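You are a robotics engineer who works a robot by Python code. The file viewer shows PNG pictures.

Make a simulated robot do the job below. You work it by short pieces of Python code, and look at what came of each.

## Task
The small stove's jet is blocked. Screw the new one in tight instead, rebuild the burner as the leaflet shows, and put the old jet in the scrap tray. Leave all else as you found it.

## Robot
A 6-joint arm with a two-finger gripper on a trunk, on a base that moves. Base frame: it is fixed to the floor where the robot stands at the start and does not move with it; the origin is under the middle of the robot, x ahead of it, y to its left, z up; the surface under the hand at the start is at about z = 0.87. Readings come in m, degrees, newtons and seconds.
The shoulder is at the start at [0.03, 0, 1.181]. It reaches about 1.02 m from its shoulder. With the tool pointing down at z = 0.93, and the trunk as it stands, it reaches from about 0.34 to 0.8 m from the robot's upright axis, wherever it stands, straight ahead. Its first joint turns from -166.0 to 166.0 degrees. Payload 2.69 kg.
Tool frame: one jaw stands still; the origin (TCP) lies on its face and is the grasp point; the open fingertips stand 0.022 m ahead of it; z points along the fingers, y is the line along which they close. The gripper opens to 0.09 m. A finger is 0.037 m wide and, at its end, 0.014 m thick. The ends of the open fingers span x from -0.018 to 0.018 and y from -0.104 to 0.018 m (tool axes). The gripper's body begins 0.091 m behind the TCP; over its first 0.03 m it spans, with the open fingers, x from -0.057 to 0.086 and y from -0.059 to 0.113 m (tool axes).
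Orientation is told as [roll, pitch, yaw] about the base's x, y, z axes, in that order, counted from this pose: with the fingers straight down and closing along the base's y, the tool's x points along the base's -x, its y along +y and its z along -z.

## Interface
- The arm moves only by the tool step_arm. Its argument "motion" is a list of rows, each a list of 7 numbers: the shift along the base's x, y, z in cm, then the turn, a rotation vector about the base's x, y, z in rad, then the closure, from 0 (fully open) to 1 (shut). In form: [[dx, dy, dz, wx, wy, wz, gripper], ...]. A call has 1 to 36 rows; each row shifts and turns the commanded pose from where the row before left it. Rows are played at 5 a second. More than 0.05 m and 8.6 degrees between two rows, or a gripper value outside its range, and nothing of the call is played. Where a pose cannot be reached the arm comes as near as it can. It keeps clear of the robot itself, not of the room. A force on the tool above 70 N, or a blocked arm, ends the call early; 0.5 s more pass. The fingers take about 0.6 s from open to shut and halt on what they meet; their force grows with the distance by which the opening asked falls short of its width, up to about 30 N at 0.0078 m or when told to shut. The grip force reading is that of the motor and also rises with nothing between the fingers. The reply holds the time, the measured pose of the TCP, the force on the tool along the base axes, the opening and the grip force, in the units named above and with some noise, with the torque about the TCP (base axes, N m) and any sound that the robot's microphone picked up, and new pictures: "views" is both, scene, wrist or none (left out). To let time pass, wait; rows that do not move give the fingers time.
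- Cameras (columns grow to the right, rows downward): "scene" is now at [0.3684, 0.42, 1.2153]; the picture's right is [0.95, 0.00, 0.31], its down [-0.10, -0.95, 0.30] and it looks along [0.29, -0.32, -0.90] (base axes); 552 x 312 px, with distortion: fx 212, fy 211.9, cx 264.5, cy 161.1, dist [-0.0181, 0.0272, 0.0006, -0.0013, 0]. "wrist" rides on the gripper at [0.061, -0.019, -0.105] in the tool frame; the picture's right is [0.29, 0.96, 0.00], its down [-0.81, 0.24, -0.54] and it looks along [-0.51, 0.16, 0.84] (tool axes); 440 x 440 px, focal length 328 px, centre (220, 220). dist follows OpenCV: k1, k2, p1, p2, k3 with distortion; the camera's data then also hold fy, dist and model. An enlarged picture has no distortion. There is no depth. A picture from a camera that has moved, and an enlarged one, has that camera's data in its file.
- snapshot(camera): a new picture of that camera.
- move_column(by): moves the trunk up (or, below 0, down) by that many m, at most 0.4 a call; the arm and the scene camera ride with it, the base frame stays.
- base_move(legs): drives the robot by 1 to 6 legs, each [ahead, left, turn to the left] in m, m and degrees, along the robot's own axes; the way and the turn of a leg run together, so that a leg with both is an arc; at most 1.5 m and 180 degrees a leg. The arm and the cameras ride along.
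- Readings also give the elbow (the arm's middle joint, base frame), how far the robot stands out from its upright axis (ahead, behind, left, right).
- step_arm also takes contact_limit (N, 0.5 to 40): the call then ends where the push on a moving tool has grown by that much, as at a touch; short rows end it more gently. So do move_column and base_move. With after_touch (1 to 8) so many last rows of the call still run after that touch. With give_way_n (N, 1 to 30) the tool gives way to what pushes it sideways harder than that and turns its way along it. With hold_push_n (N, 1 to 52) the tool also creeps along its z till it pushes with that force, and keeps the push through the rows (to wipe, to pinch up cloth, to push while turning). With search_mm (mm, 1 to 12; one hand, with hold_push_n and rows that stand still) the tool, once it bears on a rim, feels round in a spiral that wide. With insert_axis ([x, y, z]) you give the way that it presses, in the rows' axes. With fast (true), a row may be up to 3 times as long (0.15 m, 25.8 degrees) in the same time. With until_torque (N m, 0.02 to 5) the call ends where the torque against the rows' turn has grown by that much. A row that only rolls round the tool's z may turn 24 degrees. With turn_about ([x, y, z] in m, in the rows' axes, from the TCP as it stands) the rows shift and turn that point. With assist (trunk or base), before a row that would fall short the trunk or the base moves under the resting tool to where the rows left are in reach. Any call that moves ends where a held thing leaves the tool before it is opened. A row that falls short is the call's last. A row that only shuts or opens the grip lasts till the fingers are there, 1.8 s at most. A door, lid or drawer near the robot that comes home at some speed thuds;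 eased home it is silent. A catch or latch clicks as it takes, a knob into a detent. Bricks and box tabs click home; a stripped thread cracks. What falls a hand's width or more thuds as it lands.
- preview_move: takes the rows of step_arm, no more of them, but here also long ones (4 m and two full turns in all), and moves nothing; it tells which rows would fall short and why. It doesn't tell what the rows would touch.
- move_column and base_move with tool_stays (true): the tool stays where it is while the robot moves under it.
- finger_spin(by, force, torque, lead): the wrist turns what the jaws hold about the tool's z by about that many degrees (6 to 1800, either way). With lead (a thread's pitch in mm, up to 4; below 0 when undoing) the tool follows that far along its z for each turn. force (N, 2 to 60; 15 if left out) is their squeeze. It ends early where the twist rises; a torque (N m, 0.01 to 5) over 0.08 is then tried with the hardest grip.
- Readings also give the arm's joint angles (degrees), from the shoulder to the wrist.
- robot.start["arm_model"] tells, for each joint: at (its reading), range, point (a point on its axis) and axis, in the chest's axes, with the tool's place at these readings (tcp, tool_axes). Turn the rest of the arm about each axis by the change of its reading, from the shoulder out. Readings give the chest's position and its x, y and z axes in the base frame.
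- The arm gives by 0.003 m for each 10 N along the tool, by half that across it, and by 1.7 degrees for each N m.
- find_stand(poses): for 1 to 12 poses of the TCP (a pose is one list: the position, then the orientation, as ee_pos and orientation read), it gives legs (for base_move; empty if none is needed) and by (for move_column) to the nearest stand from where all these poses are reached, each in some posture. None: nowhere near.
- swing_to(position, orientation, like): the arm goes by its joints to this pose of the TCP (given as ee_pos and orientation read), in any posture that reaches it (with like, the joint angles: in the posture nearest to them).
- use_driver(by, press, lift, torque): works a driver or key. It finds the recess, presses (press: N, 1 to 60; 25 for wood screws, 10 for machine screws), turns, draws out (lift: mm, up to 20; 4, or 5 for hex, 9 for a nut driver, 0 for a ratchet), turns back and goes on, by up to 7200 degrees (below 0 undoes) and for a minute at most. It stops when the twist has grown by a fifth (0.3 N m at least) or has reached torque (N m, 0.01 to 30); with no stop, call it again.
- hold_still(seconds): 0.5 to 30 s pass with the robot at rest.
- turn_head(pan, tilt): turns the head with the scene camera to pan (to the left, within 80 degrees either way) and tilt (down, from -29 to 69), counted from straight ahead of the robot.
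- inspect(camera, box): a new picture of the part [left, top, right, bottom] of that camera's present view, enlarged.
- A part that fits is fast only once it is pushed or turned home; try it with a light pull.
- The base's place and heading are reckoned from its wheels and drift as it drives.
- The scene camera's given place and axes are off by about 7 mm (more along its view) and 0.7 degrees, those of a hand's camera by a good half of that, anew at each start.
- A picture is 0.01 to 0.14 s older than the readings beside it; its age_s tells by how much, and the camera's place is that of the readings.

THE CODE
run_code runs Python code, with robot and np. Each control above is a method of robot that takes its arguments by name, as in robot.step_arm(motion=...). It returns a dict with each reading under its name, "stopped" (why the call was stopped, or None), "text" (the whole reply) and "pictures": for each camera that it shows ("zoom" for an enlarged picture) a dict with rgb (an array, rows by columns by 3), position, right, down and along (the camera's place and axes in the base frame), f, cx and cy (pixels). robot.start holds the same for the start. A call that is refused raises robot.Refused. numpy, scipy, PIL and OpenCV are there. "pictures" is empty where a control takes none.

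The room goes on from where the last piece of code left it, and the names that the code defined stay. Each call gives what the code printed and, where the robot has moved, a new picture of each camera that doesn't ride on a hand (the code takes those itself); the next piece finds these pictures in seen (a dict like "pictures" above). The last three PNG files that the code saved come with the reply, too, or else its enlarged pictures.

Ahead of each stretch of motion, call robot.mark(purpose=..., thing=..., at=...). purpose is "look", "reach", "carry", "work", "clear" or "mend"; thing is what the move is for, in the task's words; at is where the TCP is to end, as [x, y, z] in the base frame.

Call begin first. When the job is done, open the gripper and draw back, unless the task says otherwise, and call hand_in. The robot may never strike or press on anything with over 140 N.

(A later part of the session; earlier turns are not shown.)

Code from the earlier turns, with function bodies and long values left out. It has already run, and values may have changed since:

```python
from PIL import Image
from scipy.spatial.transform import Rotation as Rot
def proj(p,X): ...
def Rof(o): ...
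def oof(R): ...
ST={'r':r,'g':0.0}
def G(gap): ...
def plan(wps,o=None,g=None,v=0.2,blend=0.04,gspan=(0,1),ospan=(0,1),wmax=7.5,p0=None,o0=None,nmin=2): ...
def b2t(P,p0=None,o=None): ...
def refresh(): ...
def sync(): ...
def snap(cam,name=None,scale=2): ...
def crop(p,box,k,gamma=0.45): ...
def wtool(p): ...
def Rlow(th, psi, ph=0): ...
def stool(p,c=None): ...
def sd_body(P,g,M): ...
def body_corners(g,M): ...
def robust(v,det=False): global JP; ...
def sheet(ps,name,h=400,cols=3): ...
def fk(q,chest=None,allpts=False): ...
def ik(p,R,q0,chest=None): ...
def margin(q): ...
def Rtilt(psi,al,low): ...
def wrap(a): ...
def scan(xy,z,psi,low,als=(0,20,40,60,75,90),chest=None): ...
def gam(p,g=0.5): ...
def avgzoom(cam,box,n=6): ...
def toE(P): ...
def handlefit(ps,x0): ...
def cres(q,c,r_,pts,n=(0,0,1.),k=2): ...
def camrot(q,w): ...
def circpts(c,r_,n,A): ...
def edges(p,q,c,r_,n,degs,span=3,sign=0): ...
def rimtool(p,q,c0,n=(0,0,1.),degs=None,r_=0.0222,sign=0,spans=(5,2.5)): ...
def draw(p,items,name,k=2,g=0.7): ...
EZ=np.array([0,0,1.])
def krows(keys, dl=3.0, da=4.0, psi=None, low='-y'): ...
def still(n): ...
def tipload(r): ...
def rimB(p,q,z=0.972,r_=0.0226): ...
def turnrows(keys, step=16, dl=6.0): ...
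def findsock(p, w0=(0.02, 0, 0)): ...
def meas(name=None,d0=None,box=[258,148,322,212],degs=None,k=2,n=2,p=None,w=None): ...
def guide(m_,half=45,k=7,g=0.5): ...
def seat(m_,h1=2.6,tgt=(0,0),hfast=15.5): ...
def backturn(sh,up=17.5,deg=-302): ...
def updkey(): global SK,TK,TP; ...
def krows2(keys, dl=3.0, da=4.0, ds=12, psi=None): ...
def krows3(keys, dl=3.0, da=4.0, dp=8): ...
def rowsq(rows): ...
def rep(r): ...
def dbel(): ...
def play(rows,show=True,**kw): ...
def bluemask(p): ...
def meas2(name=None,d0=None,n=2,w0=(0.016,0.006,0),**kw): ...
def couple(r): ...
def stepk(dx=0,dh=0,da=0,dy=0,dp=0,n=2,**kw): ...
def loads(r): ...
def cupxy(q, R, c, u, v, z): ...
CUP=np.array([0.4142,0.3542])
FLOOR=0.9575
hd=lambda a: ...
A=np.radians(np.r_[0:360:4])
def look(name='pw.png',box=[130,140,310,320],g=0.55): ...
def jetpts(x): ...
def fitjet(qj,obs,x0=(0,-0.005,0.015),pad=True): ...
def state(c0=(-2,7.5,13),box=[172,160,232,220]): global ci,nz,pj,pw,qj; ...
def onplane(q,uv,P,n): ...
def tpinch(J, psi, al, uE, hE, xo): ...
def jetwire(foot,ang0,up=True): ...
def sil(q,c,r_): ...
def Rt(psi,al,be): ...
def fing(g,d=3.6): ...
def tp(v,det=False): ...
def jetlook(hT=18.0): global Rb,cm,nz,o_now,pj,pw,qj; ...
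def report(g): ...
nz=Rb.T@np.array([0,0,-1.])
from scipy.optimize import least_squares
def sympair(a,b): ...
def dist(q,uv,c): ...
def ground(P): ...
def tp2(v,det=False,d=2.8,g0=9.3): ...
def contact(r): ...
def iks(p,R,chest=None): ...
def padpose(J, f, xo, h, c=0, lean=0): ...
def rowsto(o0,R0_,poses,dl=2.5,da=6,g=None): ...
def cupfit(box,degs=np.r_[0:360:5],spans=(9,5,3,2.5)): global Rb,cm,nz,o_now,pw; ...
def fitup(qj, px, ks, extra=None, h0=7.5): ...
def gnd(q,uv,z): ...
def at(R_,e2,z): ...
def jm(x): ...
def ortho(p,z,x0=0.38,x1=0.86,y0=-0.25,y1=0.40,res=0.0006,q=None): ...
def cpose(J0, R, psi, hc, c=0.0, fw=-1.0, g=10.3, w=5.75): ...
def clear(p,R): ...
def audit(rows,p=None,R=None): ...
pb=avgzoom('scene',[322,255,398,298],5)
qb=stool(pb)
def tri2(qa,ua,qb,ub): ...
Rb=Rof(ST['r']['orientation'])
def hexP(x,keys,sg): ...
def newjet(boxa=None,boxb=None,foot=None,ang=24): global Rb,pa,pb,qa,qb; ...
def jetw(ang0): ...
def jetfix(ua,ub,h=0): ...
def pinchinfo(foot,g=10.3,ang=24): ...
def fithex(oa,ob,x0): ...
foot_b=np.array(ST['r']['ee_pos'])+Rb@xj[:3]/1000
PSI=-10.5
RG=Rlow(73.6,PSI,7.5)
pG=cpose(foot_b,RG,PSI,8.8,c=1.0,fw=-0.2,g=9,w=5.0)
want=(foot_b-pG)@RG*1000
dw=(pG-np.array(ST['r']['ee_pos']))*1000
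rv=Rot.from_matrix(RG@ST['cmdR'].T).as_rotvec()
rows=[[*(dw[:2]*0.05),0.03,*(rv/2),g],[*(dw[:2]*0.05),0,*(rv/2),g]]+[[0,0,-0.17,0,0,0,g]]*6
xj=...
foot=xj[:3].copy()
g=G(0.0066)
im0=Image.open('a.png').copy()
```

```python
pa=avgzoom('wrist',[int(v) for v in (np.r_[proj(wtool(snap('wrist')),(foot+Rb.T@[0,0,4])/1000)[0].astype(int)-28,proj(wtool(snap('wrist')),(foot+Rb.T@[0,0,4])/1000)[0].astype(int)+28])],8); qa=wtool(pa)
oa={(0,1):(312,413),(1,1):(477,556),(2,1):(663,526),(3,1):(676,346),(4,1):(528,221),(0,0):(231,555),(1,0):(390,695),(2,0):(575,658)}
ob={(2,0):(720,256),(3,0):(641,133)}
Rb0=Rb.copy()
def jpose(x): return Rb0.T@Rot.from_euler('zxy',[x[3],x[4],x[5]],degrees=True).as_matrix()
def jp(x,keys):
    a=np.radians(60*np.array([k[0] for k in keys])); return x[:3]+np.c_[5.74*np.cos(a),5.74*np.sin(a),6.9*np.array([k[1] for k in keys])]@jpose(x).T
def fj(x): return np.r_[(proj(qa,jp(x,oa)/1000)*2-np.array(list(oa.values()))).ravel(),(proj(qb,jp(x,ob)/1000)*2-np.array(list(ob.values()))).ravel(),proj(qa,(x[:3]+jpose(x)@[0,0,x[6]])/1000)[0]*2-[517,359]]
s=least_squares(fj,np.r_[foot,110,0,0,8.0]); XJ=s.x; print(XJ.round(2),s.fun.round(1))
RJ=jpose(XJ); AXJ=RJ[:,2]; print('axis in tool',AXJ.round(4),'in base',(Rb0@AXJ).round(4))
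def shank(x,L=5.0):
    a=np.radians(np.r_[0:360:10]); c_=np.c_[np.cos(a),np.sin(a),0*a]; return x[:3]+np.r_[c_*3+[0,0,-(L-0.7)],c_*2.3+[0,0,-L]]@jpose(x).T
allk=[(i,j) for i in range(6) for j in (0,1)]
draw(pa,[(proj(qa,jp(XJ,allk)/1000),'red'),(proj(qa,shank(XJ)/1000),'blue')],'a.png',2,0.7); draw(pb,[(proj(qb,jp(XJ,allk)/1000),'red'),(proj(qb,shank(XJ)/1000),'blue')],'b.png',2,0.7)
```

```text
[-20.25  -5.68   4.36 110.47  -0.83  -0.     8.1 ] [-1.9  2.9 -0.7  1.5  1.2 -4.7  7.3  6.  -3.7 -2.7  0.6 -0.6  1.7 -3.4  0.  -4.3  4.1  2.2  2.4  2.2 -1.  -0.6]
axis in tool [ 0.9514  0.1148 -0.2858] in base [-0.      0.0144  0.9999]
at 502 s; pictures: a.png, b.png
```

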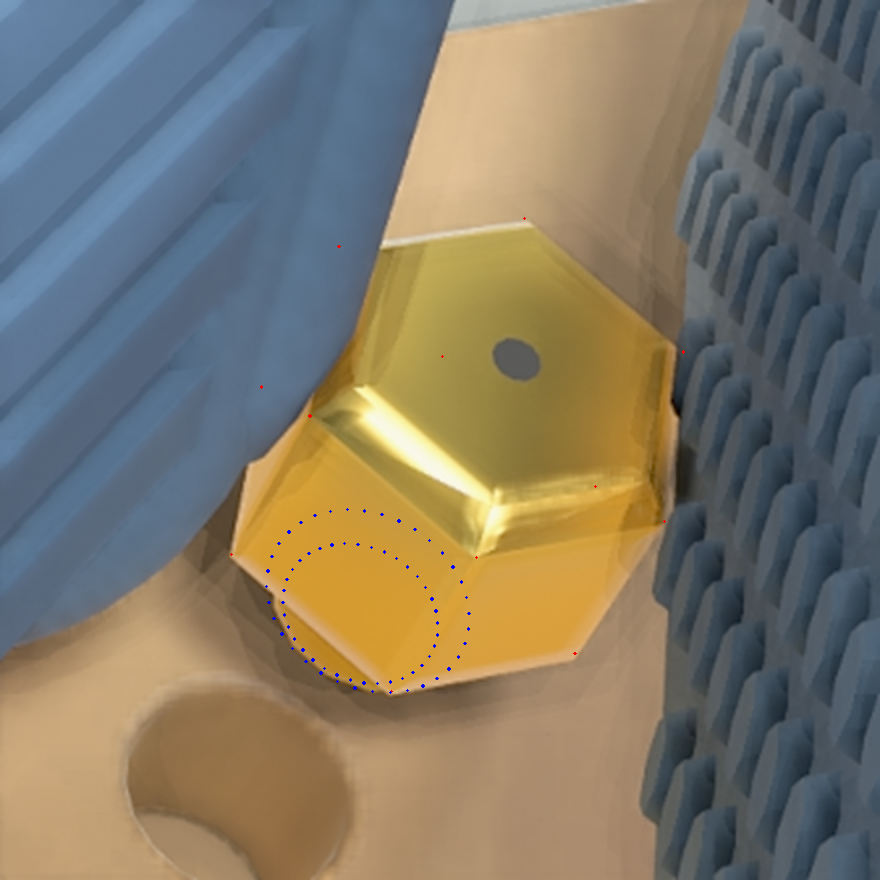

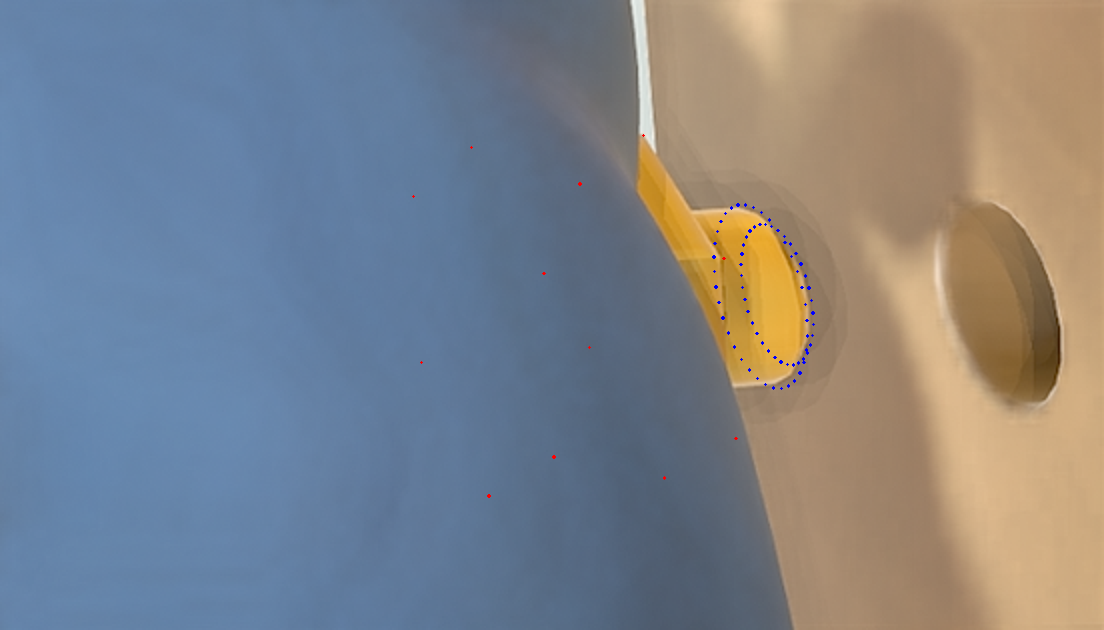

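```python
sync()
Rnow=ST['cmdR'].copy(); v=Rnow@AXJ; fix=Rot.from_rotvec(np.cross(v,EZ)).as_matrix(); Rup=fix@Rnow
def Rcup(psi): return Rot.from_euler('z',psi-PSI,degrees=True).as_matrix()@Rup
def pcup(psi,Hf): return np.r_[CUP,FLOOR+Hf/1000]-Rcup(psi)@XJ[:3]/1000
for psi in (-85,-75,-66,-55,-45,5,15,20,24,28,32):
    R=Rcup(psi); p=pcup(psi,14); cl=clear(p,R)
    print(psi,{k:round(cl[k]*1000) for k in ('stove','crown')},[q.round(0).astype(int).tolist() for q in iks(p,R) if q[4]<0 and q[5]>0],'wrist',(p-R[:,2]*0.238).round(3))
```

```text
-85 {'stove': 2, 'crown': 0} [[-58, 68, 0, 66, -36, 111, -33]] wrist [0.399 0.58  1.061]
-75 {'stove': 2, 'crown': 0} [[-60, 65, 0, 74, -42, 105, -34]] wrist [0.36  0.574 1.061]
-66 {'stove': 2, 'crown': 11} [[-62, 62, 0, 80, -47, 99, -35]] wrist [0.327 0.563 1.061]
-55 {'stove': 2, 'crown': 2} [[-65, 59, 0, 89, -55, 92, -34]] wrist [0.288 0.542 1.061]
-45 {'stove': 2, 'crown': 0} [[-66, 56, 0, 97, -62, 85, -32]] wrist [0.258 0.518 1.061]
5 {'stove': 2, 'crown': 0} [[-65, 46, 0, 132, -117, 72, -9]] wrist [0.188 0.339 1.061]
15 {'stove': 2, 'crown': 0} [[-62, 46, 0, 137, -132, 75, -5]] wrist [0.194 0.3   1.061]
20 {'stove': 2, 'crown': 7} [[-59, 45, 0, 139, -139, 77, -4]] wrist [0.2   0.281 1.061]
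24 {'stove': 2, 'crown': 13} [[-57, 45, 0, 140, -146, 78, -4]] wrist [0.206 0.267 1.061]
28 {'stove': 2, 'crown': 20} [[-55, 45, 0, 142, -152, 79, -3]] wrist [0.212 0.252 1.061]
32 {'stove': 2, 'crown': 24} [[-52, 45, 0, 143, -159, 81, -4]] wrist [0.22  0.238 1.061]
at 502 s; pictures: none, as the robot has not moved
```

```python
PS2=23; R2=Rcup(PS2); pC=pcup(PS2,14); c=ST['cmd']
rows=plan([c-hd(PSI)*0.045+[0,0,0.035],[0.62,0.15,1.035],pC+[0.03,-0.04,0.045],pC+[0,0,0.014]],oof(R2),None,v=0.14,blend=0.04,p0=c,o0=oof(ST['cmdR']),ospan=(0.25,0.85),wmax=6)
print(len(rows)); audit(rows); print(rowsq(rows).round(0)[::3]); pv=robot.preview_move(motion=[[float(x) for x in q] for q in rows])['text']; print(pv)
```

```text
20
   stove   16   17   17   26   38   51   63   65   58   50   46   46   46   46   46   43   35   26   19   16
     cup  119  115  109  104  103  109  122  124  118  107   95   81   69   60   42   33   25   16   11   11
   crown  220  212  201  187  175  168  170  168  164  158  150  140  128  113   98   78   54   35   23   17
    tray   18   22   29   41   59   82  103  119  125  126  130  133  134  137  144  150  157  161  165  167
     key   18   23   15   23   40   59   83  105  130  155  181  207  233  249  264  279  298  311  319  323
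 leaflet   27   35   47   60   72   81   92  104  116  129  145  166  180  194  211  229  246  259  267  270
 counter   23   31   43   61   80  101  119  131  134  134  135  135  135  135  135  132  124  115  108  105
[[ -19.   60.    0.  109. -146.   64.  -14.]
 [ -22.   53.    0.  117. -143.   66.  -14.]
 [ -26.   43.    0.  127. -143.   65.  -14.]
 [ -32.   39.    0.  135. -148.   68.  -11.]
 [ -39.   37.    0.  141. -152.   72.   -8.]
 [ -47.   38.    0.  144. -154.   75.   -6.]
 [ -57.   42.    0.  141. -145.   76.   -5.]]
every row is in reach
at 502 s; pictures: scene
```

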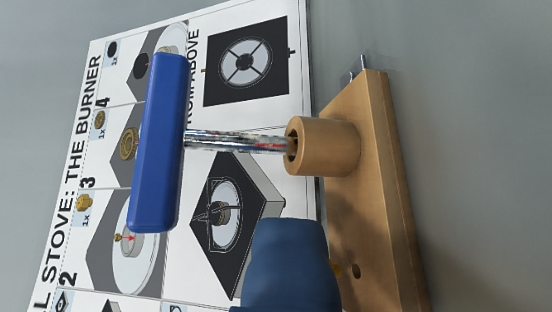

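```python
rows=plan([c-hd(PSI)*0.045+[0,0,0.035],[0.62,0.17,1.035],pC+[0.04,-0.015,0.045],pC+[0,0,0.014]],oof(R2),None,v=0.14,blend=0.04,p0=c,o0=oof(ST['cmdR']),ospan=(0.25,0.88),wmax=6)
Q=rowsq(rows); print(Q[:,3].max(),Q[:,4].min()); print(min(min(clear(c+np.sum(np.array(rows)[:i+1,:3],0)/100,Rot.from_rotvec(np.sum(np.array(rows)[:i+1,3:6],0)).as_matrix()@ST['cmdR']).values()) for i in range(len(rows))))
r=play(rows+still(1)); print(ST['cmd'],refresh())
w=snap('wrist','w.png',2)
```

```text
140.89279758746605 -150.87771757648736
0.01182572670572224
t: 506.1 | ee_pos: [0.4185, 0.3525, 1.0057] | orientation: [21.5, 72.3, -136.8] | wrist_force: [0.2, 0.5, -0.3] | wrist_torque: [-0.02, 0.03, -0.01] | finger_gap: 0.0091 | finger_force: 6.6 | joint angles: [-57.3, 43.2, 0.0, 140.8, -144.2, 77.0, -4.1]
   > joints allow a turn about the tool's z of: [170.0, -160.0]
[0.417  0.3518 1.0067] (array([0.4176, 0.352 , 1.0047]), array([  21.4987,   72.2552, -136.7009]))
at 506 s; pictures: scene, w.png
```

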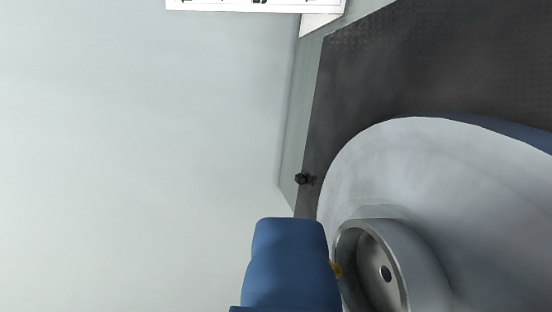

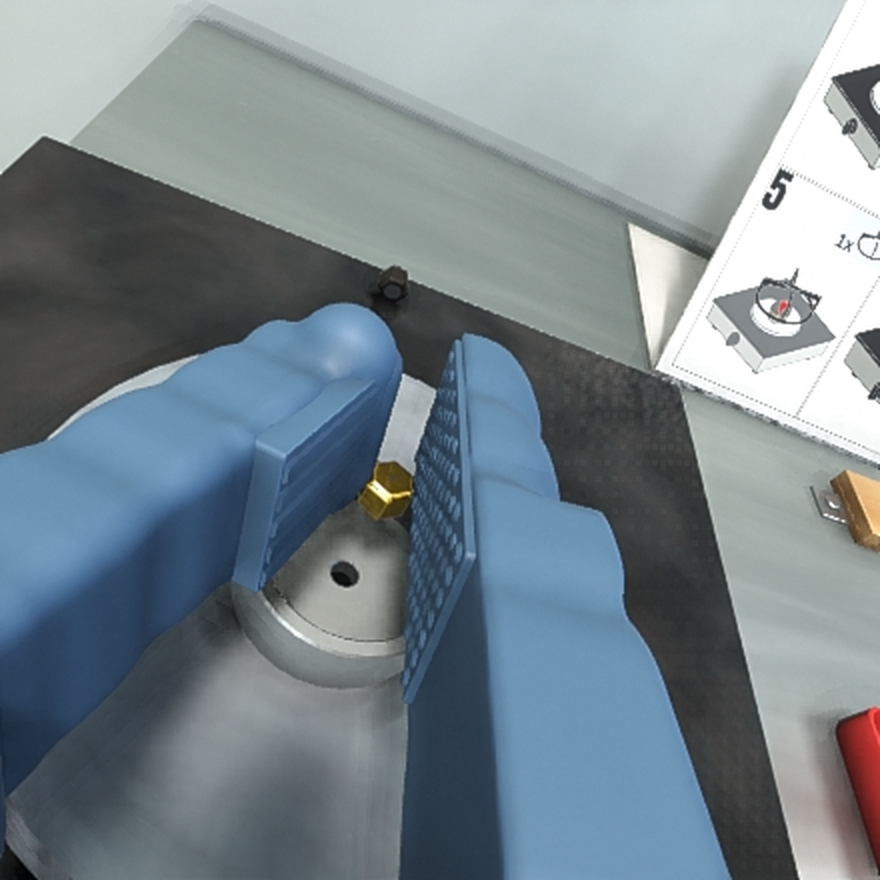

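```python
TIPJ=XJ[:3]-AXJ*5.0
def holefit(h0,show=True,useb=True,degs_a=np.r_[0:360:6],degs_b=np.r_[0:360:6],spans=(8,4,2.5),rh=0.00385):
    global pa,pb,qa,qb,Rb,nz
    Rb=Rof(ST['r']['orientation']); nz=Rb.T@EZ; c=np.array(h0)/1000
    qw=wtool(snap('wrist')); qS=stool(snap('scene'))
    u,v=proj(qw,c*0.6+TIPJ/1000*0.4)[0]; pa=avgzoom('wrist',[int(u)-35,int(v)-35,int(u)+35,int(v)+35],6); qa=wtool(pa)
    u,v=proj(qS,c*0.6+TIPJ/1000*0.4)[0]; v=min(v,312-28); pb=avgzoom('scene',[int(u)-49,int(v)-28,int(u)+49,int(v)+28],6); qb=stool(pb)
    crop(pa,[0,0,440,440],2,0.7).save('a.png'); crop(pb,[0,0,pb['rgb'].shape[1],pb['rgb'].shape[0]],2,0.7).save('b.png')
def ring(p,q,pts,h):
    # centre of a level circle through picture points (2x), in the level plane through h
    P=np.array([onplane(q,np.array(u)/2,h/1000,nz) for u in pts])*1000@Rb.T
    s=least_squares(lambda x:np.hypot(P[:,0]-x[0],P[:,1]-x[1])-x[2],np.r_[P[:,:2].mean(0),3.8]); return np.r_[s.x[:2],P[0,2]]@Rb,s.x[2]
def aim(H):
    d=Rb@(H-TIPJ); print('hole from tip: fwd %.2f left %.2f down %.2f'%(d@hd(PS2),d@hd(PS2+90),-d[2]),'| jet tilt (fwd,left) deg',np.degrees([(Rb@AXJ)@hd(PS2),(Rb@AXJ)@hd(PS2+90)]).round(1)); return d
H=b2t(np.r_[CUP,FLOOR])*1000; holefit(H)
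```

```text
at 506 s; pictures: a.png, b.png
```

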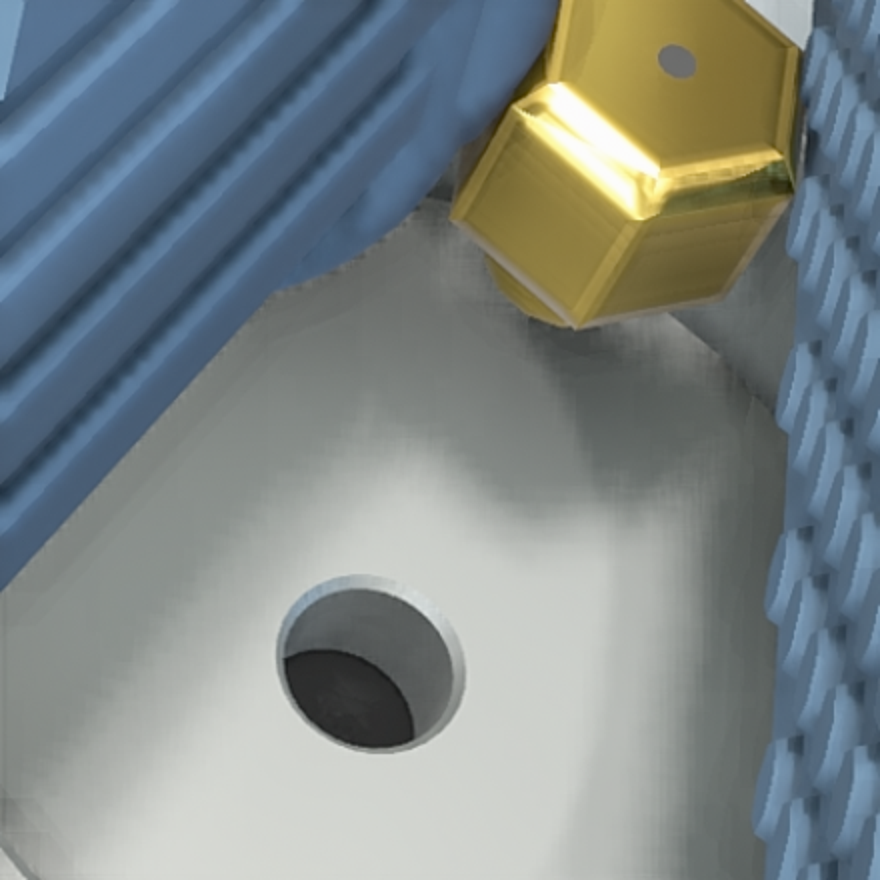

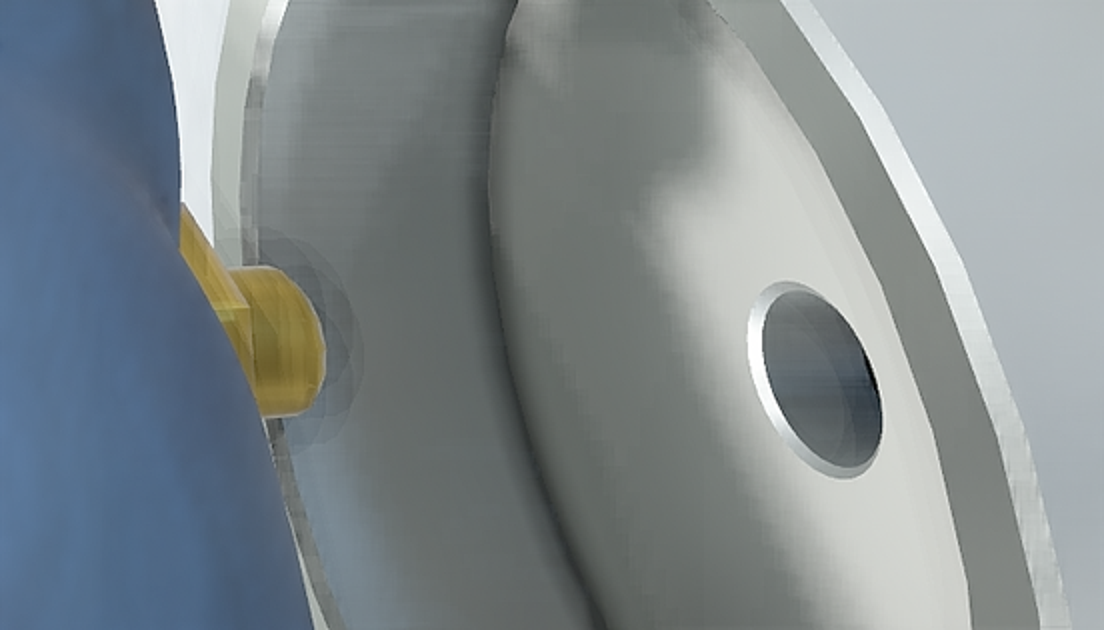

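```python
def circ2(pta,ptb,H0,rh=None):
    def f(x):
        r_=x[3] if rh is None else rh
        return np.r_[cres(qa,x[:3]/1000,r_/1000,pta,nz,2),cres(qb,x[:3]/1000,r_/1000,ptb,nz,2) if len(ptb) else []]
    s=least_squares(f,np.r_[H0,3.85],loss='cauchy',f_scale=0.1); return s.x,np.abs(s.fun).max()
def autoedge(p,q,H,rh,degs,span): return edges(p,q,H/1000,rh/1000,nz,degs,span,0)*2
pta=[(276,652),(300,597),(360,574),(425,597),(466,675),(440,735),(385,754),(310,725)]
ptb=[(747,345),(758,297),(786,281),(840,312),(883,420),(872,463),(843,478),(785,440)]
x_,e=circ2(pta,ptb,H); print(x_.round(2),e); H=x_[:3]; RH_=x_[3]; d=aim(H)
print('hole in base',np.array(ST['r']['ee_pos'])+Rb@H/1000)
for p_,q_,n_ in ((pa,qa,'a.png'),(pb,qb,'b.png')):
    draw(p_,[(proj(q_,jp(XJ,allk)/1000),'red'),(proj(q_,shank(XJ)/1000),'blue'),(proj(q_,circpts(H/1000,RH_/1000,nz,A[::2])),'red'),(proj(q_,circpts((H+nz*14)/1000,0.0228,nz,A)),'lime'),(proj(q_,circpts(H/1000,0.0222,nz,A)),'cyan')],n_,2,0.7)
```

```text
[-47.46  -8.06   7.65   3.76] 0.08628401081955517
hole from tip: fwd -4.62 left -0.64 down 22.11 | jet tilt (fwd,left) deg [-0.1 -0.2]
hole in base [0.4108 0.3521 0.9565]
at 506 s; pictures: a.png, b.png
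```

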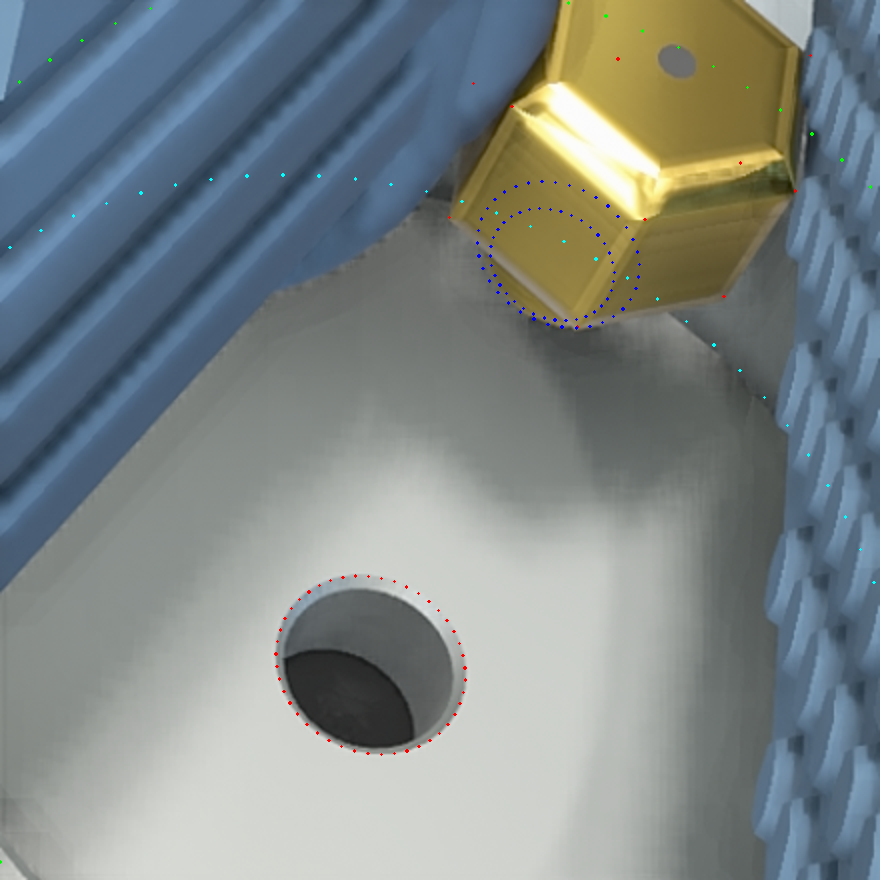

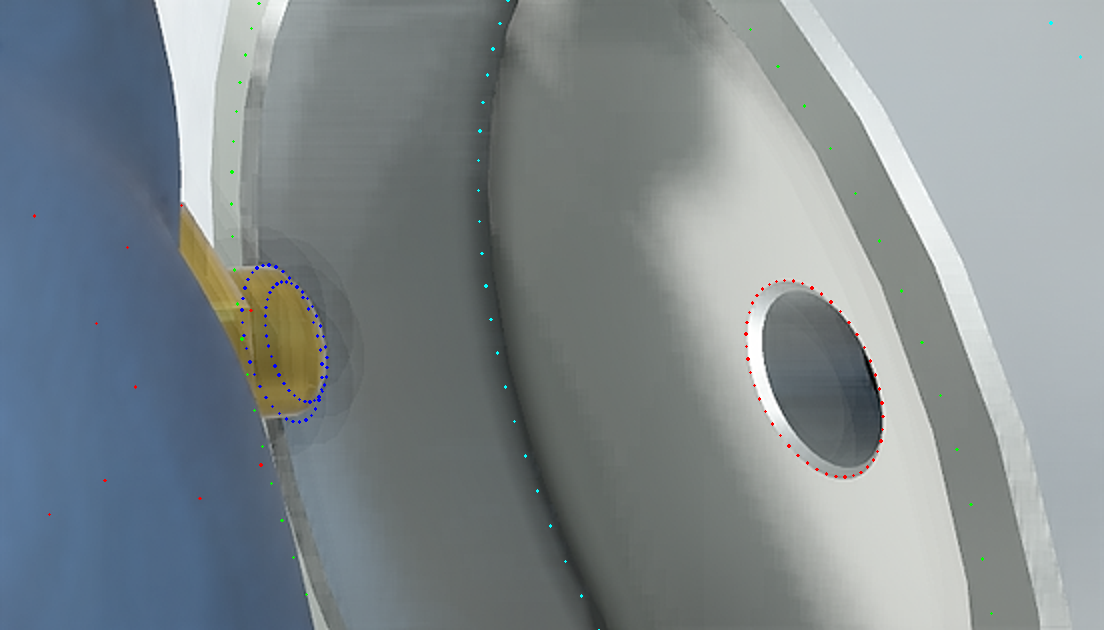

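```python
dd=np.r_[d[:2],-10.0]
r=play([[*(dd[:2]*0.06),-0.2,0,0,0,g],[*(dd[:2]*0.04),-0.4,0,0,0,g],[0,0,-0.3,0,0,0,g],[0,0,-0.1,0,0,0,g]]+still(1),contact_limit=3)
H=H-Rb.T@dd; holefit(H)
def holeauto(H,da=np.r_[0:360:8],db=np.r_[0:360:8],spans=(14,6,3)):
    for sp in spans:
        ea=edges(pa,qa,H/1000,RH_/1000,nz,da,sp,0)*2; eb=edges(pb,qb,H/1000,RH_/1000,nz,db,sp,0)*2 if len(db) else []
        x_,e=circ2(ea,eb,H,RH_); H=x_[:3]
    return H
def over(H):
    for p_,q_,n_ in ((pa,qa,'a.png'),(pb,qb,'b.png')):
        draw(p_,[(proj(q_,jp(XJ,allk)/1000),'red'),(proj(q_,shank(XJ)/1000),'blue'),(proj(q_,circpts(H/1000,RH_/1000,nz,A[::2])),'red'),(proj(q_,circpts(H/1000,0.0217,nz,A)),'cyan')],n_,2,0.7)
over(H)
```

```text
t: 507.2 | ee_pos: [0.4129, 0.3506, 0.9964] | orientation: [21.5, 72.3, -136.8] | wrist_force: [0.0, -0.5, -0.3] | wrist_torque: [0.0, 0.01, -0.04] | finger_gap: 0.0091 | finger_force: 6.9 | joint angles: [-57.7, 44.9, 0.0, 141.0, -144.0, 78.5, -3.0]
   > joints allow a turn about the tool's z of: [170.0, -170.0]
at 507 s; pictures: scene, a.png, b.png
```

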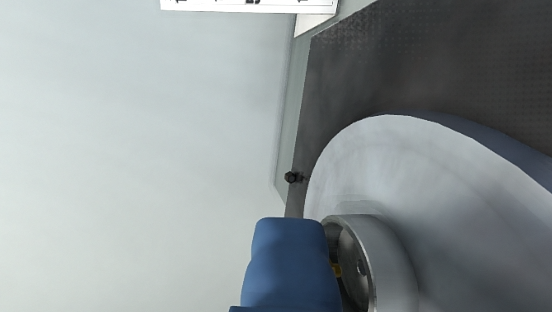

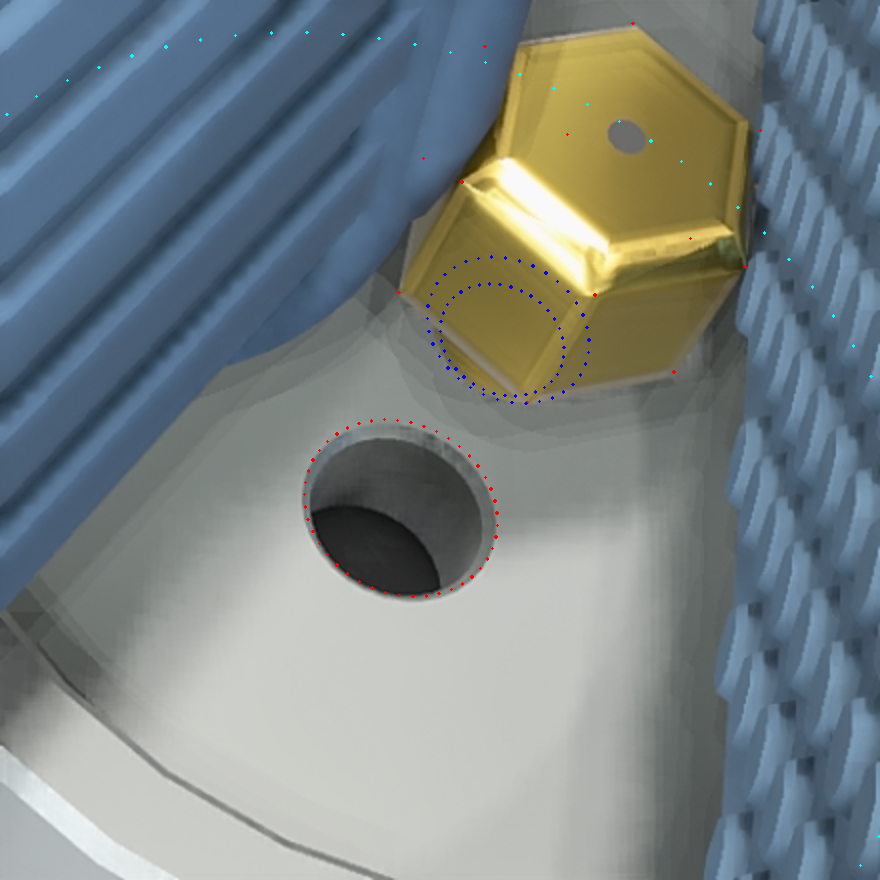

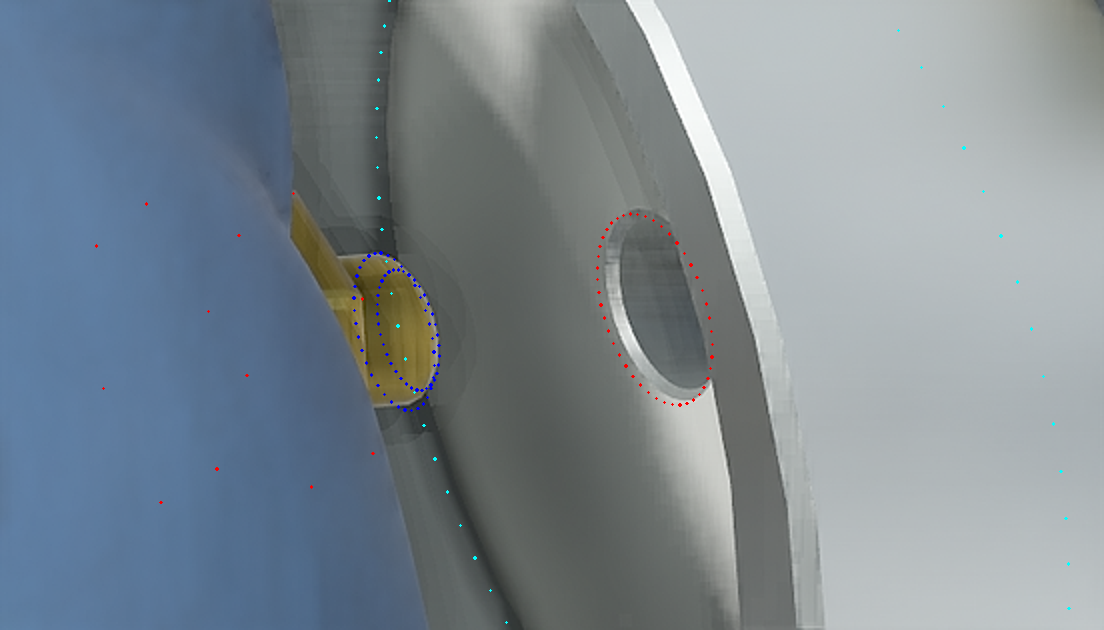

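```python
x_,e=circ2([(303,497),(330,442),(385,422),(450,445),(497,525),(470,582),(415,602),(340,572)],[(605,265),(615,225),(640,209),(622,345),(655,388),(690,401)],H,RH_); H=x_[:3]; print(e); d=aim(H)
z0_=ST['r']['ee_pos'][2]
r=play([[*(d[:2]*0.1),-0.1,0,0,0,g]]+[[0,0,-0.11,0,0,0,g]]*7+still(1),contact_limit=2.2)
H=H-Rb.T@np.r_[d[:2],-4.0]; holefit(H); over(H)
```

```text
0.0798997430492181
hole from tip: fwd 0.09 left -0.07 down 12.52 | jet tilt (fwd,left) deg [-0.2 -0.2]
t: 509.4 | ee_pos: [0.4148, 0.3494, 0.9891] | orientation: [21.3, 72.3, -136.9] | wrist_force: [-0.5, -1.0, 1.4] | wrist_torque: [0.04, 0.04, 0.03] | finger_gap: 0.0091 | finger_force: 6.7 | joint angles: [-57.6, 46.0, 0.0, 140.6, -144.3, 79.0, -2.5] | stopped: stopped in row 8: the force on the tool changed by as much as was asked; the commanded pose now lies on the row's line, as far along as the tool got
   > joints allow a turn about the tool's z of: [170.0, -170.0]
   > stopped in row 8: the force on the tool changed by as much as was asked; the commanded pose now lies on the row's line, as far along as the tool got
at 509 s; pictures: scene, a.png, b.png
```

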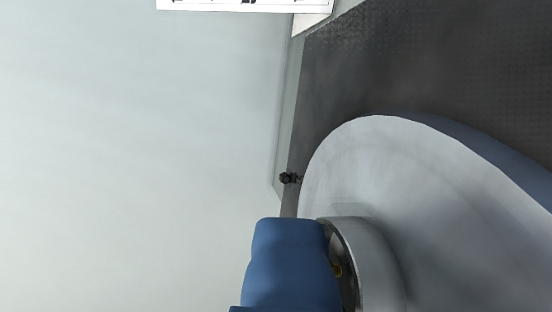

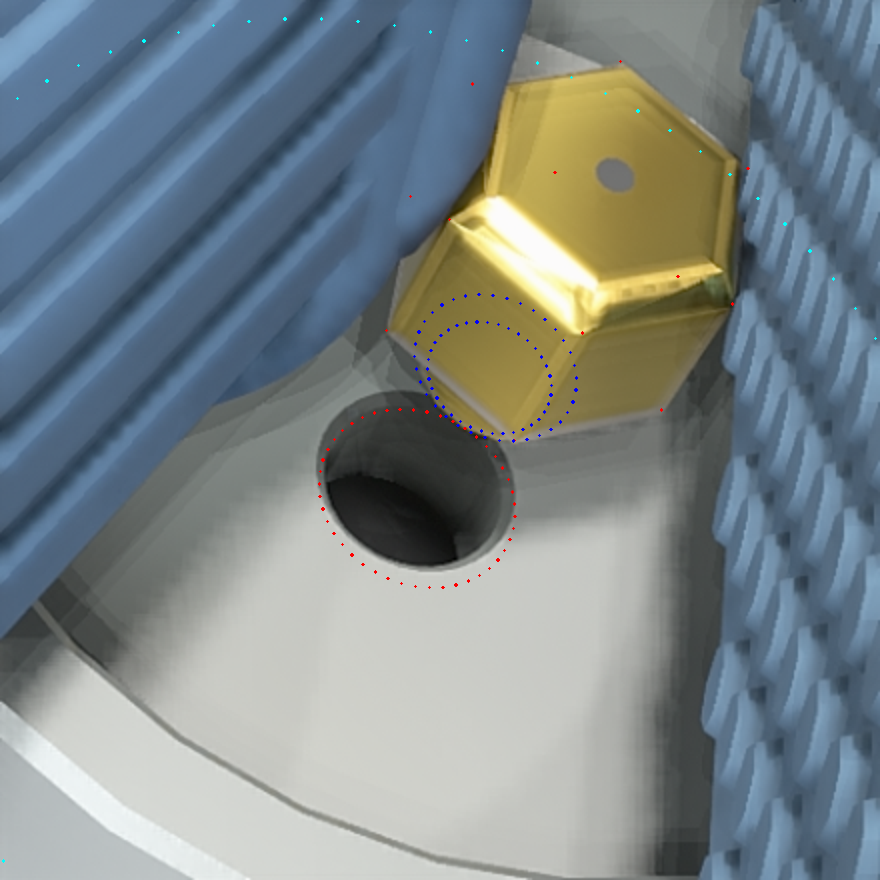

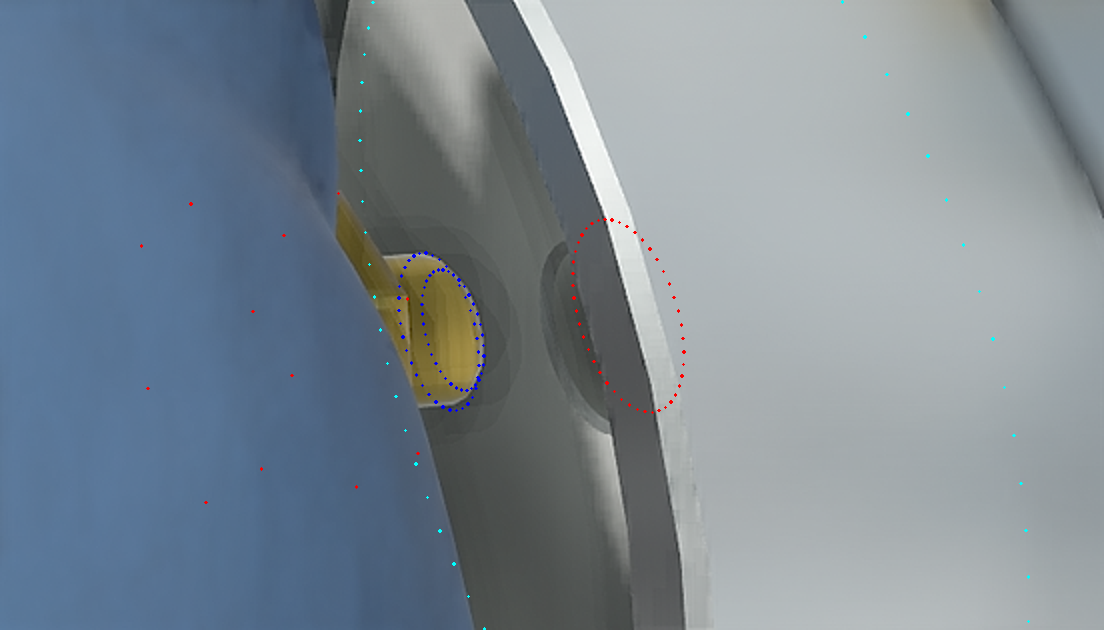

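```python
x_,e=circ2([(317,465),(342,412),(400,391),(503,458),(516,500),(490,553),(432,572),(358,540)],[(541,300),(548,262),(565,243),(556,365),(583,412),(610,433)],H,RH_); H=x_[:3]; print(e,H); d=aim(H); over(H)
for nm,P in dict(fixed_front=[-17.5,0,19.5],fixed_back=[-17.5,13,19.5],K=[-15,-9.1-19,0.8+6.1],sphere=[-11-7*0.95,-16.1-0.9,0.8+2]).items():
    v=Rb@(np.array(P)-H); print(nm,'r %.1f az %.0f h %.1f'%(np.hypot(*v[:2]),wrap(np.degrees(np.arctan2(v[1],v[0]))-PS2),v[2]))
contact(r)
```

```text
0.1663846081328443 [-31.5634  -7.4972   7.2431]
hole from tip: fwd -0.47 left 0.50 down 6.79 | jet tilt (fwd,left) deg [-0.2 -0.3]
fixed_front r 17.0 az -22 h 10.8
fixed_back r 24.9 az -51 h 12.2
K r 22.7 az 79 h 13.6
sphere r 11.1 az 91 h 13.5
F tool [ 1.   0.9 -1.2] T tool [ 0.046 -0.018  0.041] line: [array([-11. , -43.4,   0. ]), array([-15.3, -47.1,   5. ]), array([-19.6, -50.8,  10. ]), array([-27.7, -57.9,  19.5])]
at 509 s; pictures: a.png, b.png
```

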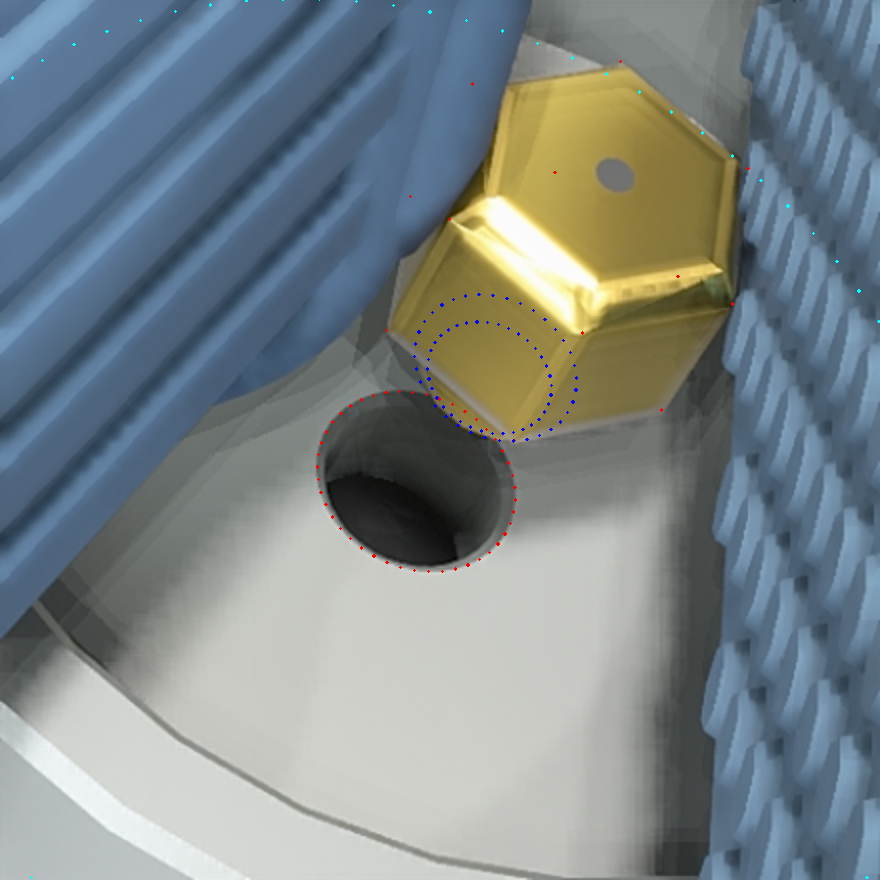

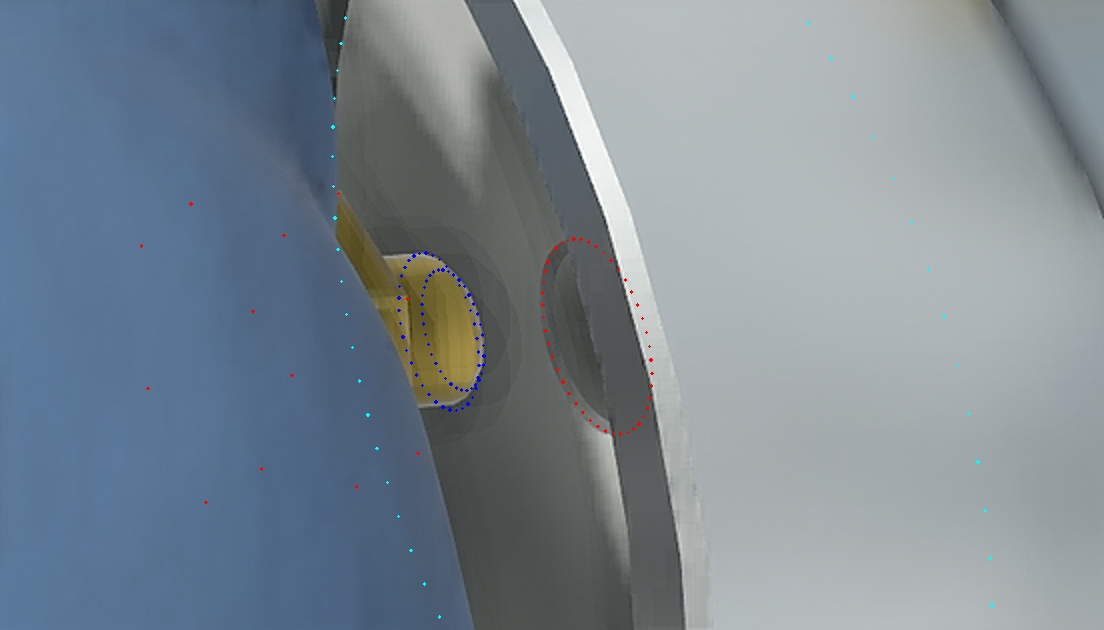

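```python
dd=np.r_[d[:2]*0.9,0.7]
r=play([[*(dd*0.1),0,0,0,g]]+still(2))
H=H-Rb.T@dd; holefit(H); over(H)
```

```text
t: 510.0 | ee_pos: [0.4145, 0.3498, 0.9895] | orientation: [21.6, 72.3, -136.5] | wrist_force: [0.6, -2.8, -1.0] | wrist_torque: [-0.06, -0.03, 0.02] | finger_gap: 0.0091 | finger_force: 6.6 | joint angles: [-57.7, 45.9, 0.0, 140.6, -144.1, 78.9, -2.7]
   > mean force: [0.63, -2.4, -0.09]
   > joints allow a turn about the tool's z of: [170.0, -170.0]
at 510 s; pictures: scene, a.png, b.png
```

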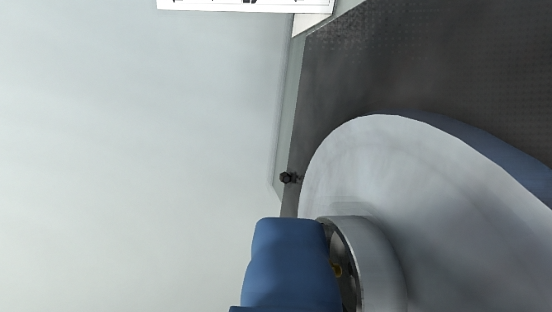

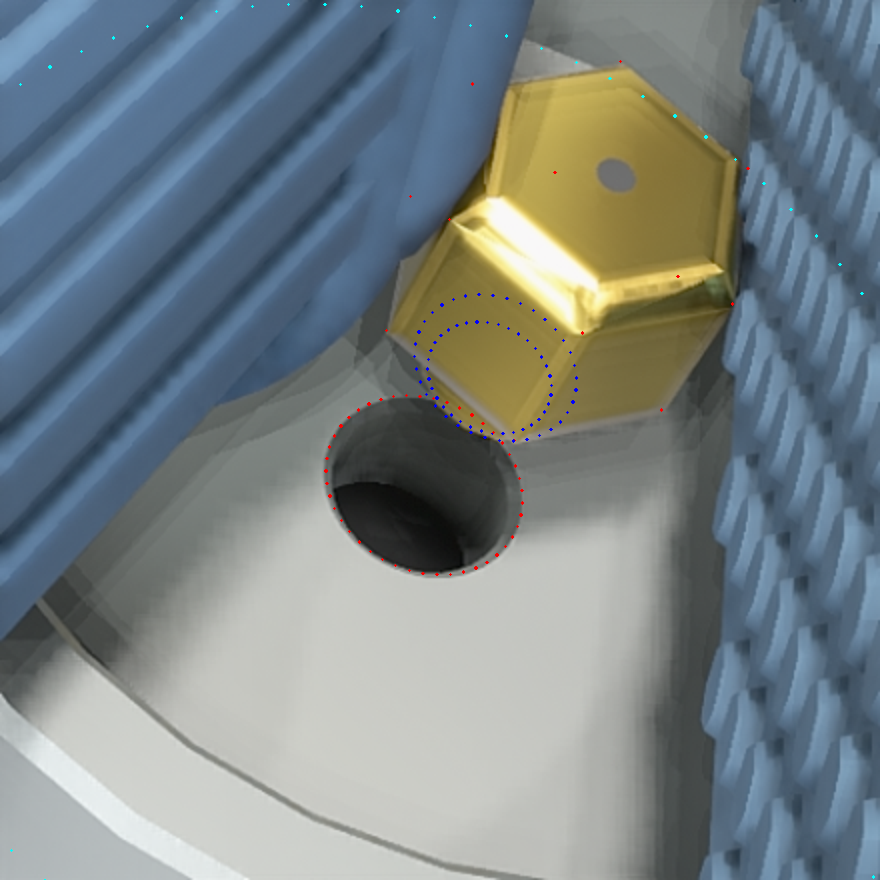

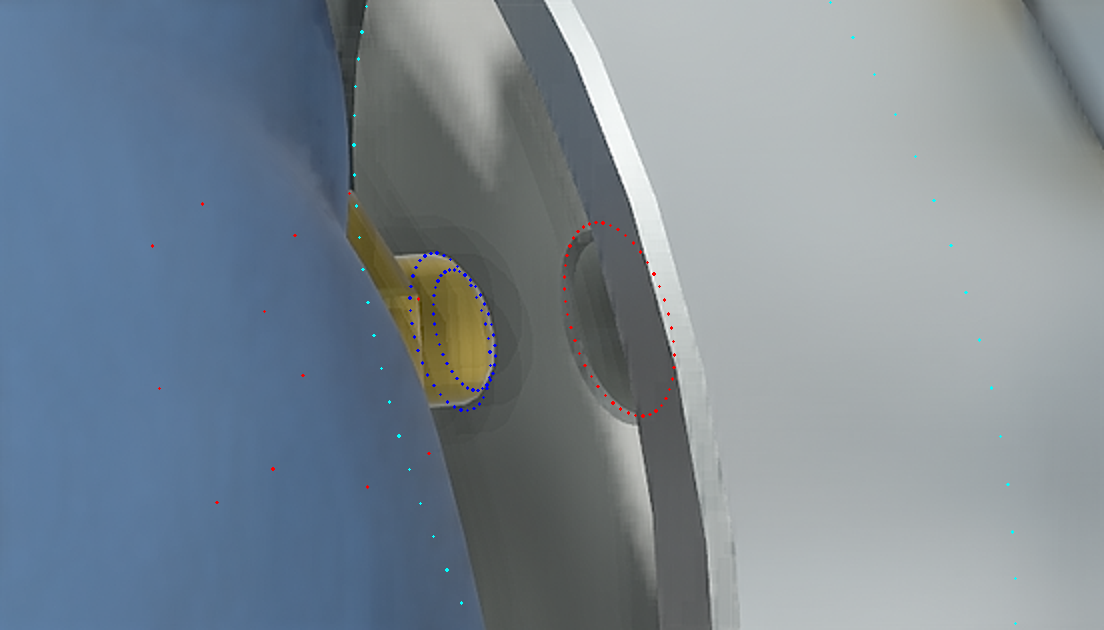

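```python
dd=np.r_[-hd(PS2+90)[:2]*0.15,1.7]
r=play([[*(dd*0.05),0,0,0,g]]*2+still(3))
H=H-Rb.T@dd; holefit(H); over(H)
```

```text
t: 511.1 | ee_pos: [0.4137, 0.3505, 0.992] | orientation: [21.5, 72.3, -136.6] | wrist_force: [-1.2, -0.1, -0.5] | wrist_torque: [-0.03, 0.01, 0.01] | finger_gap: 0.0091 | finger_force: 6.6 | joint angles: [-57.8, 45.7, 0.0, 140.7, -144.0, 78.8, -2.7]
   > mean force: [-0.01, 0.03, 0.07]
   > joints allow a turn about the tool's z of: [170.0, -170.0]
at 511 s; pictures: scene, a.png, b.png
```

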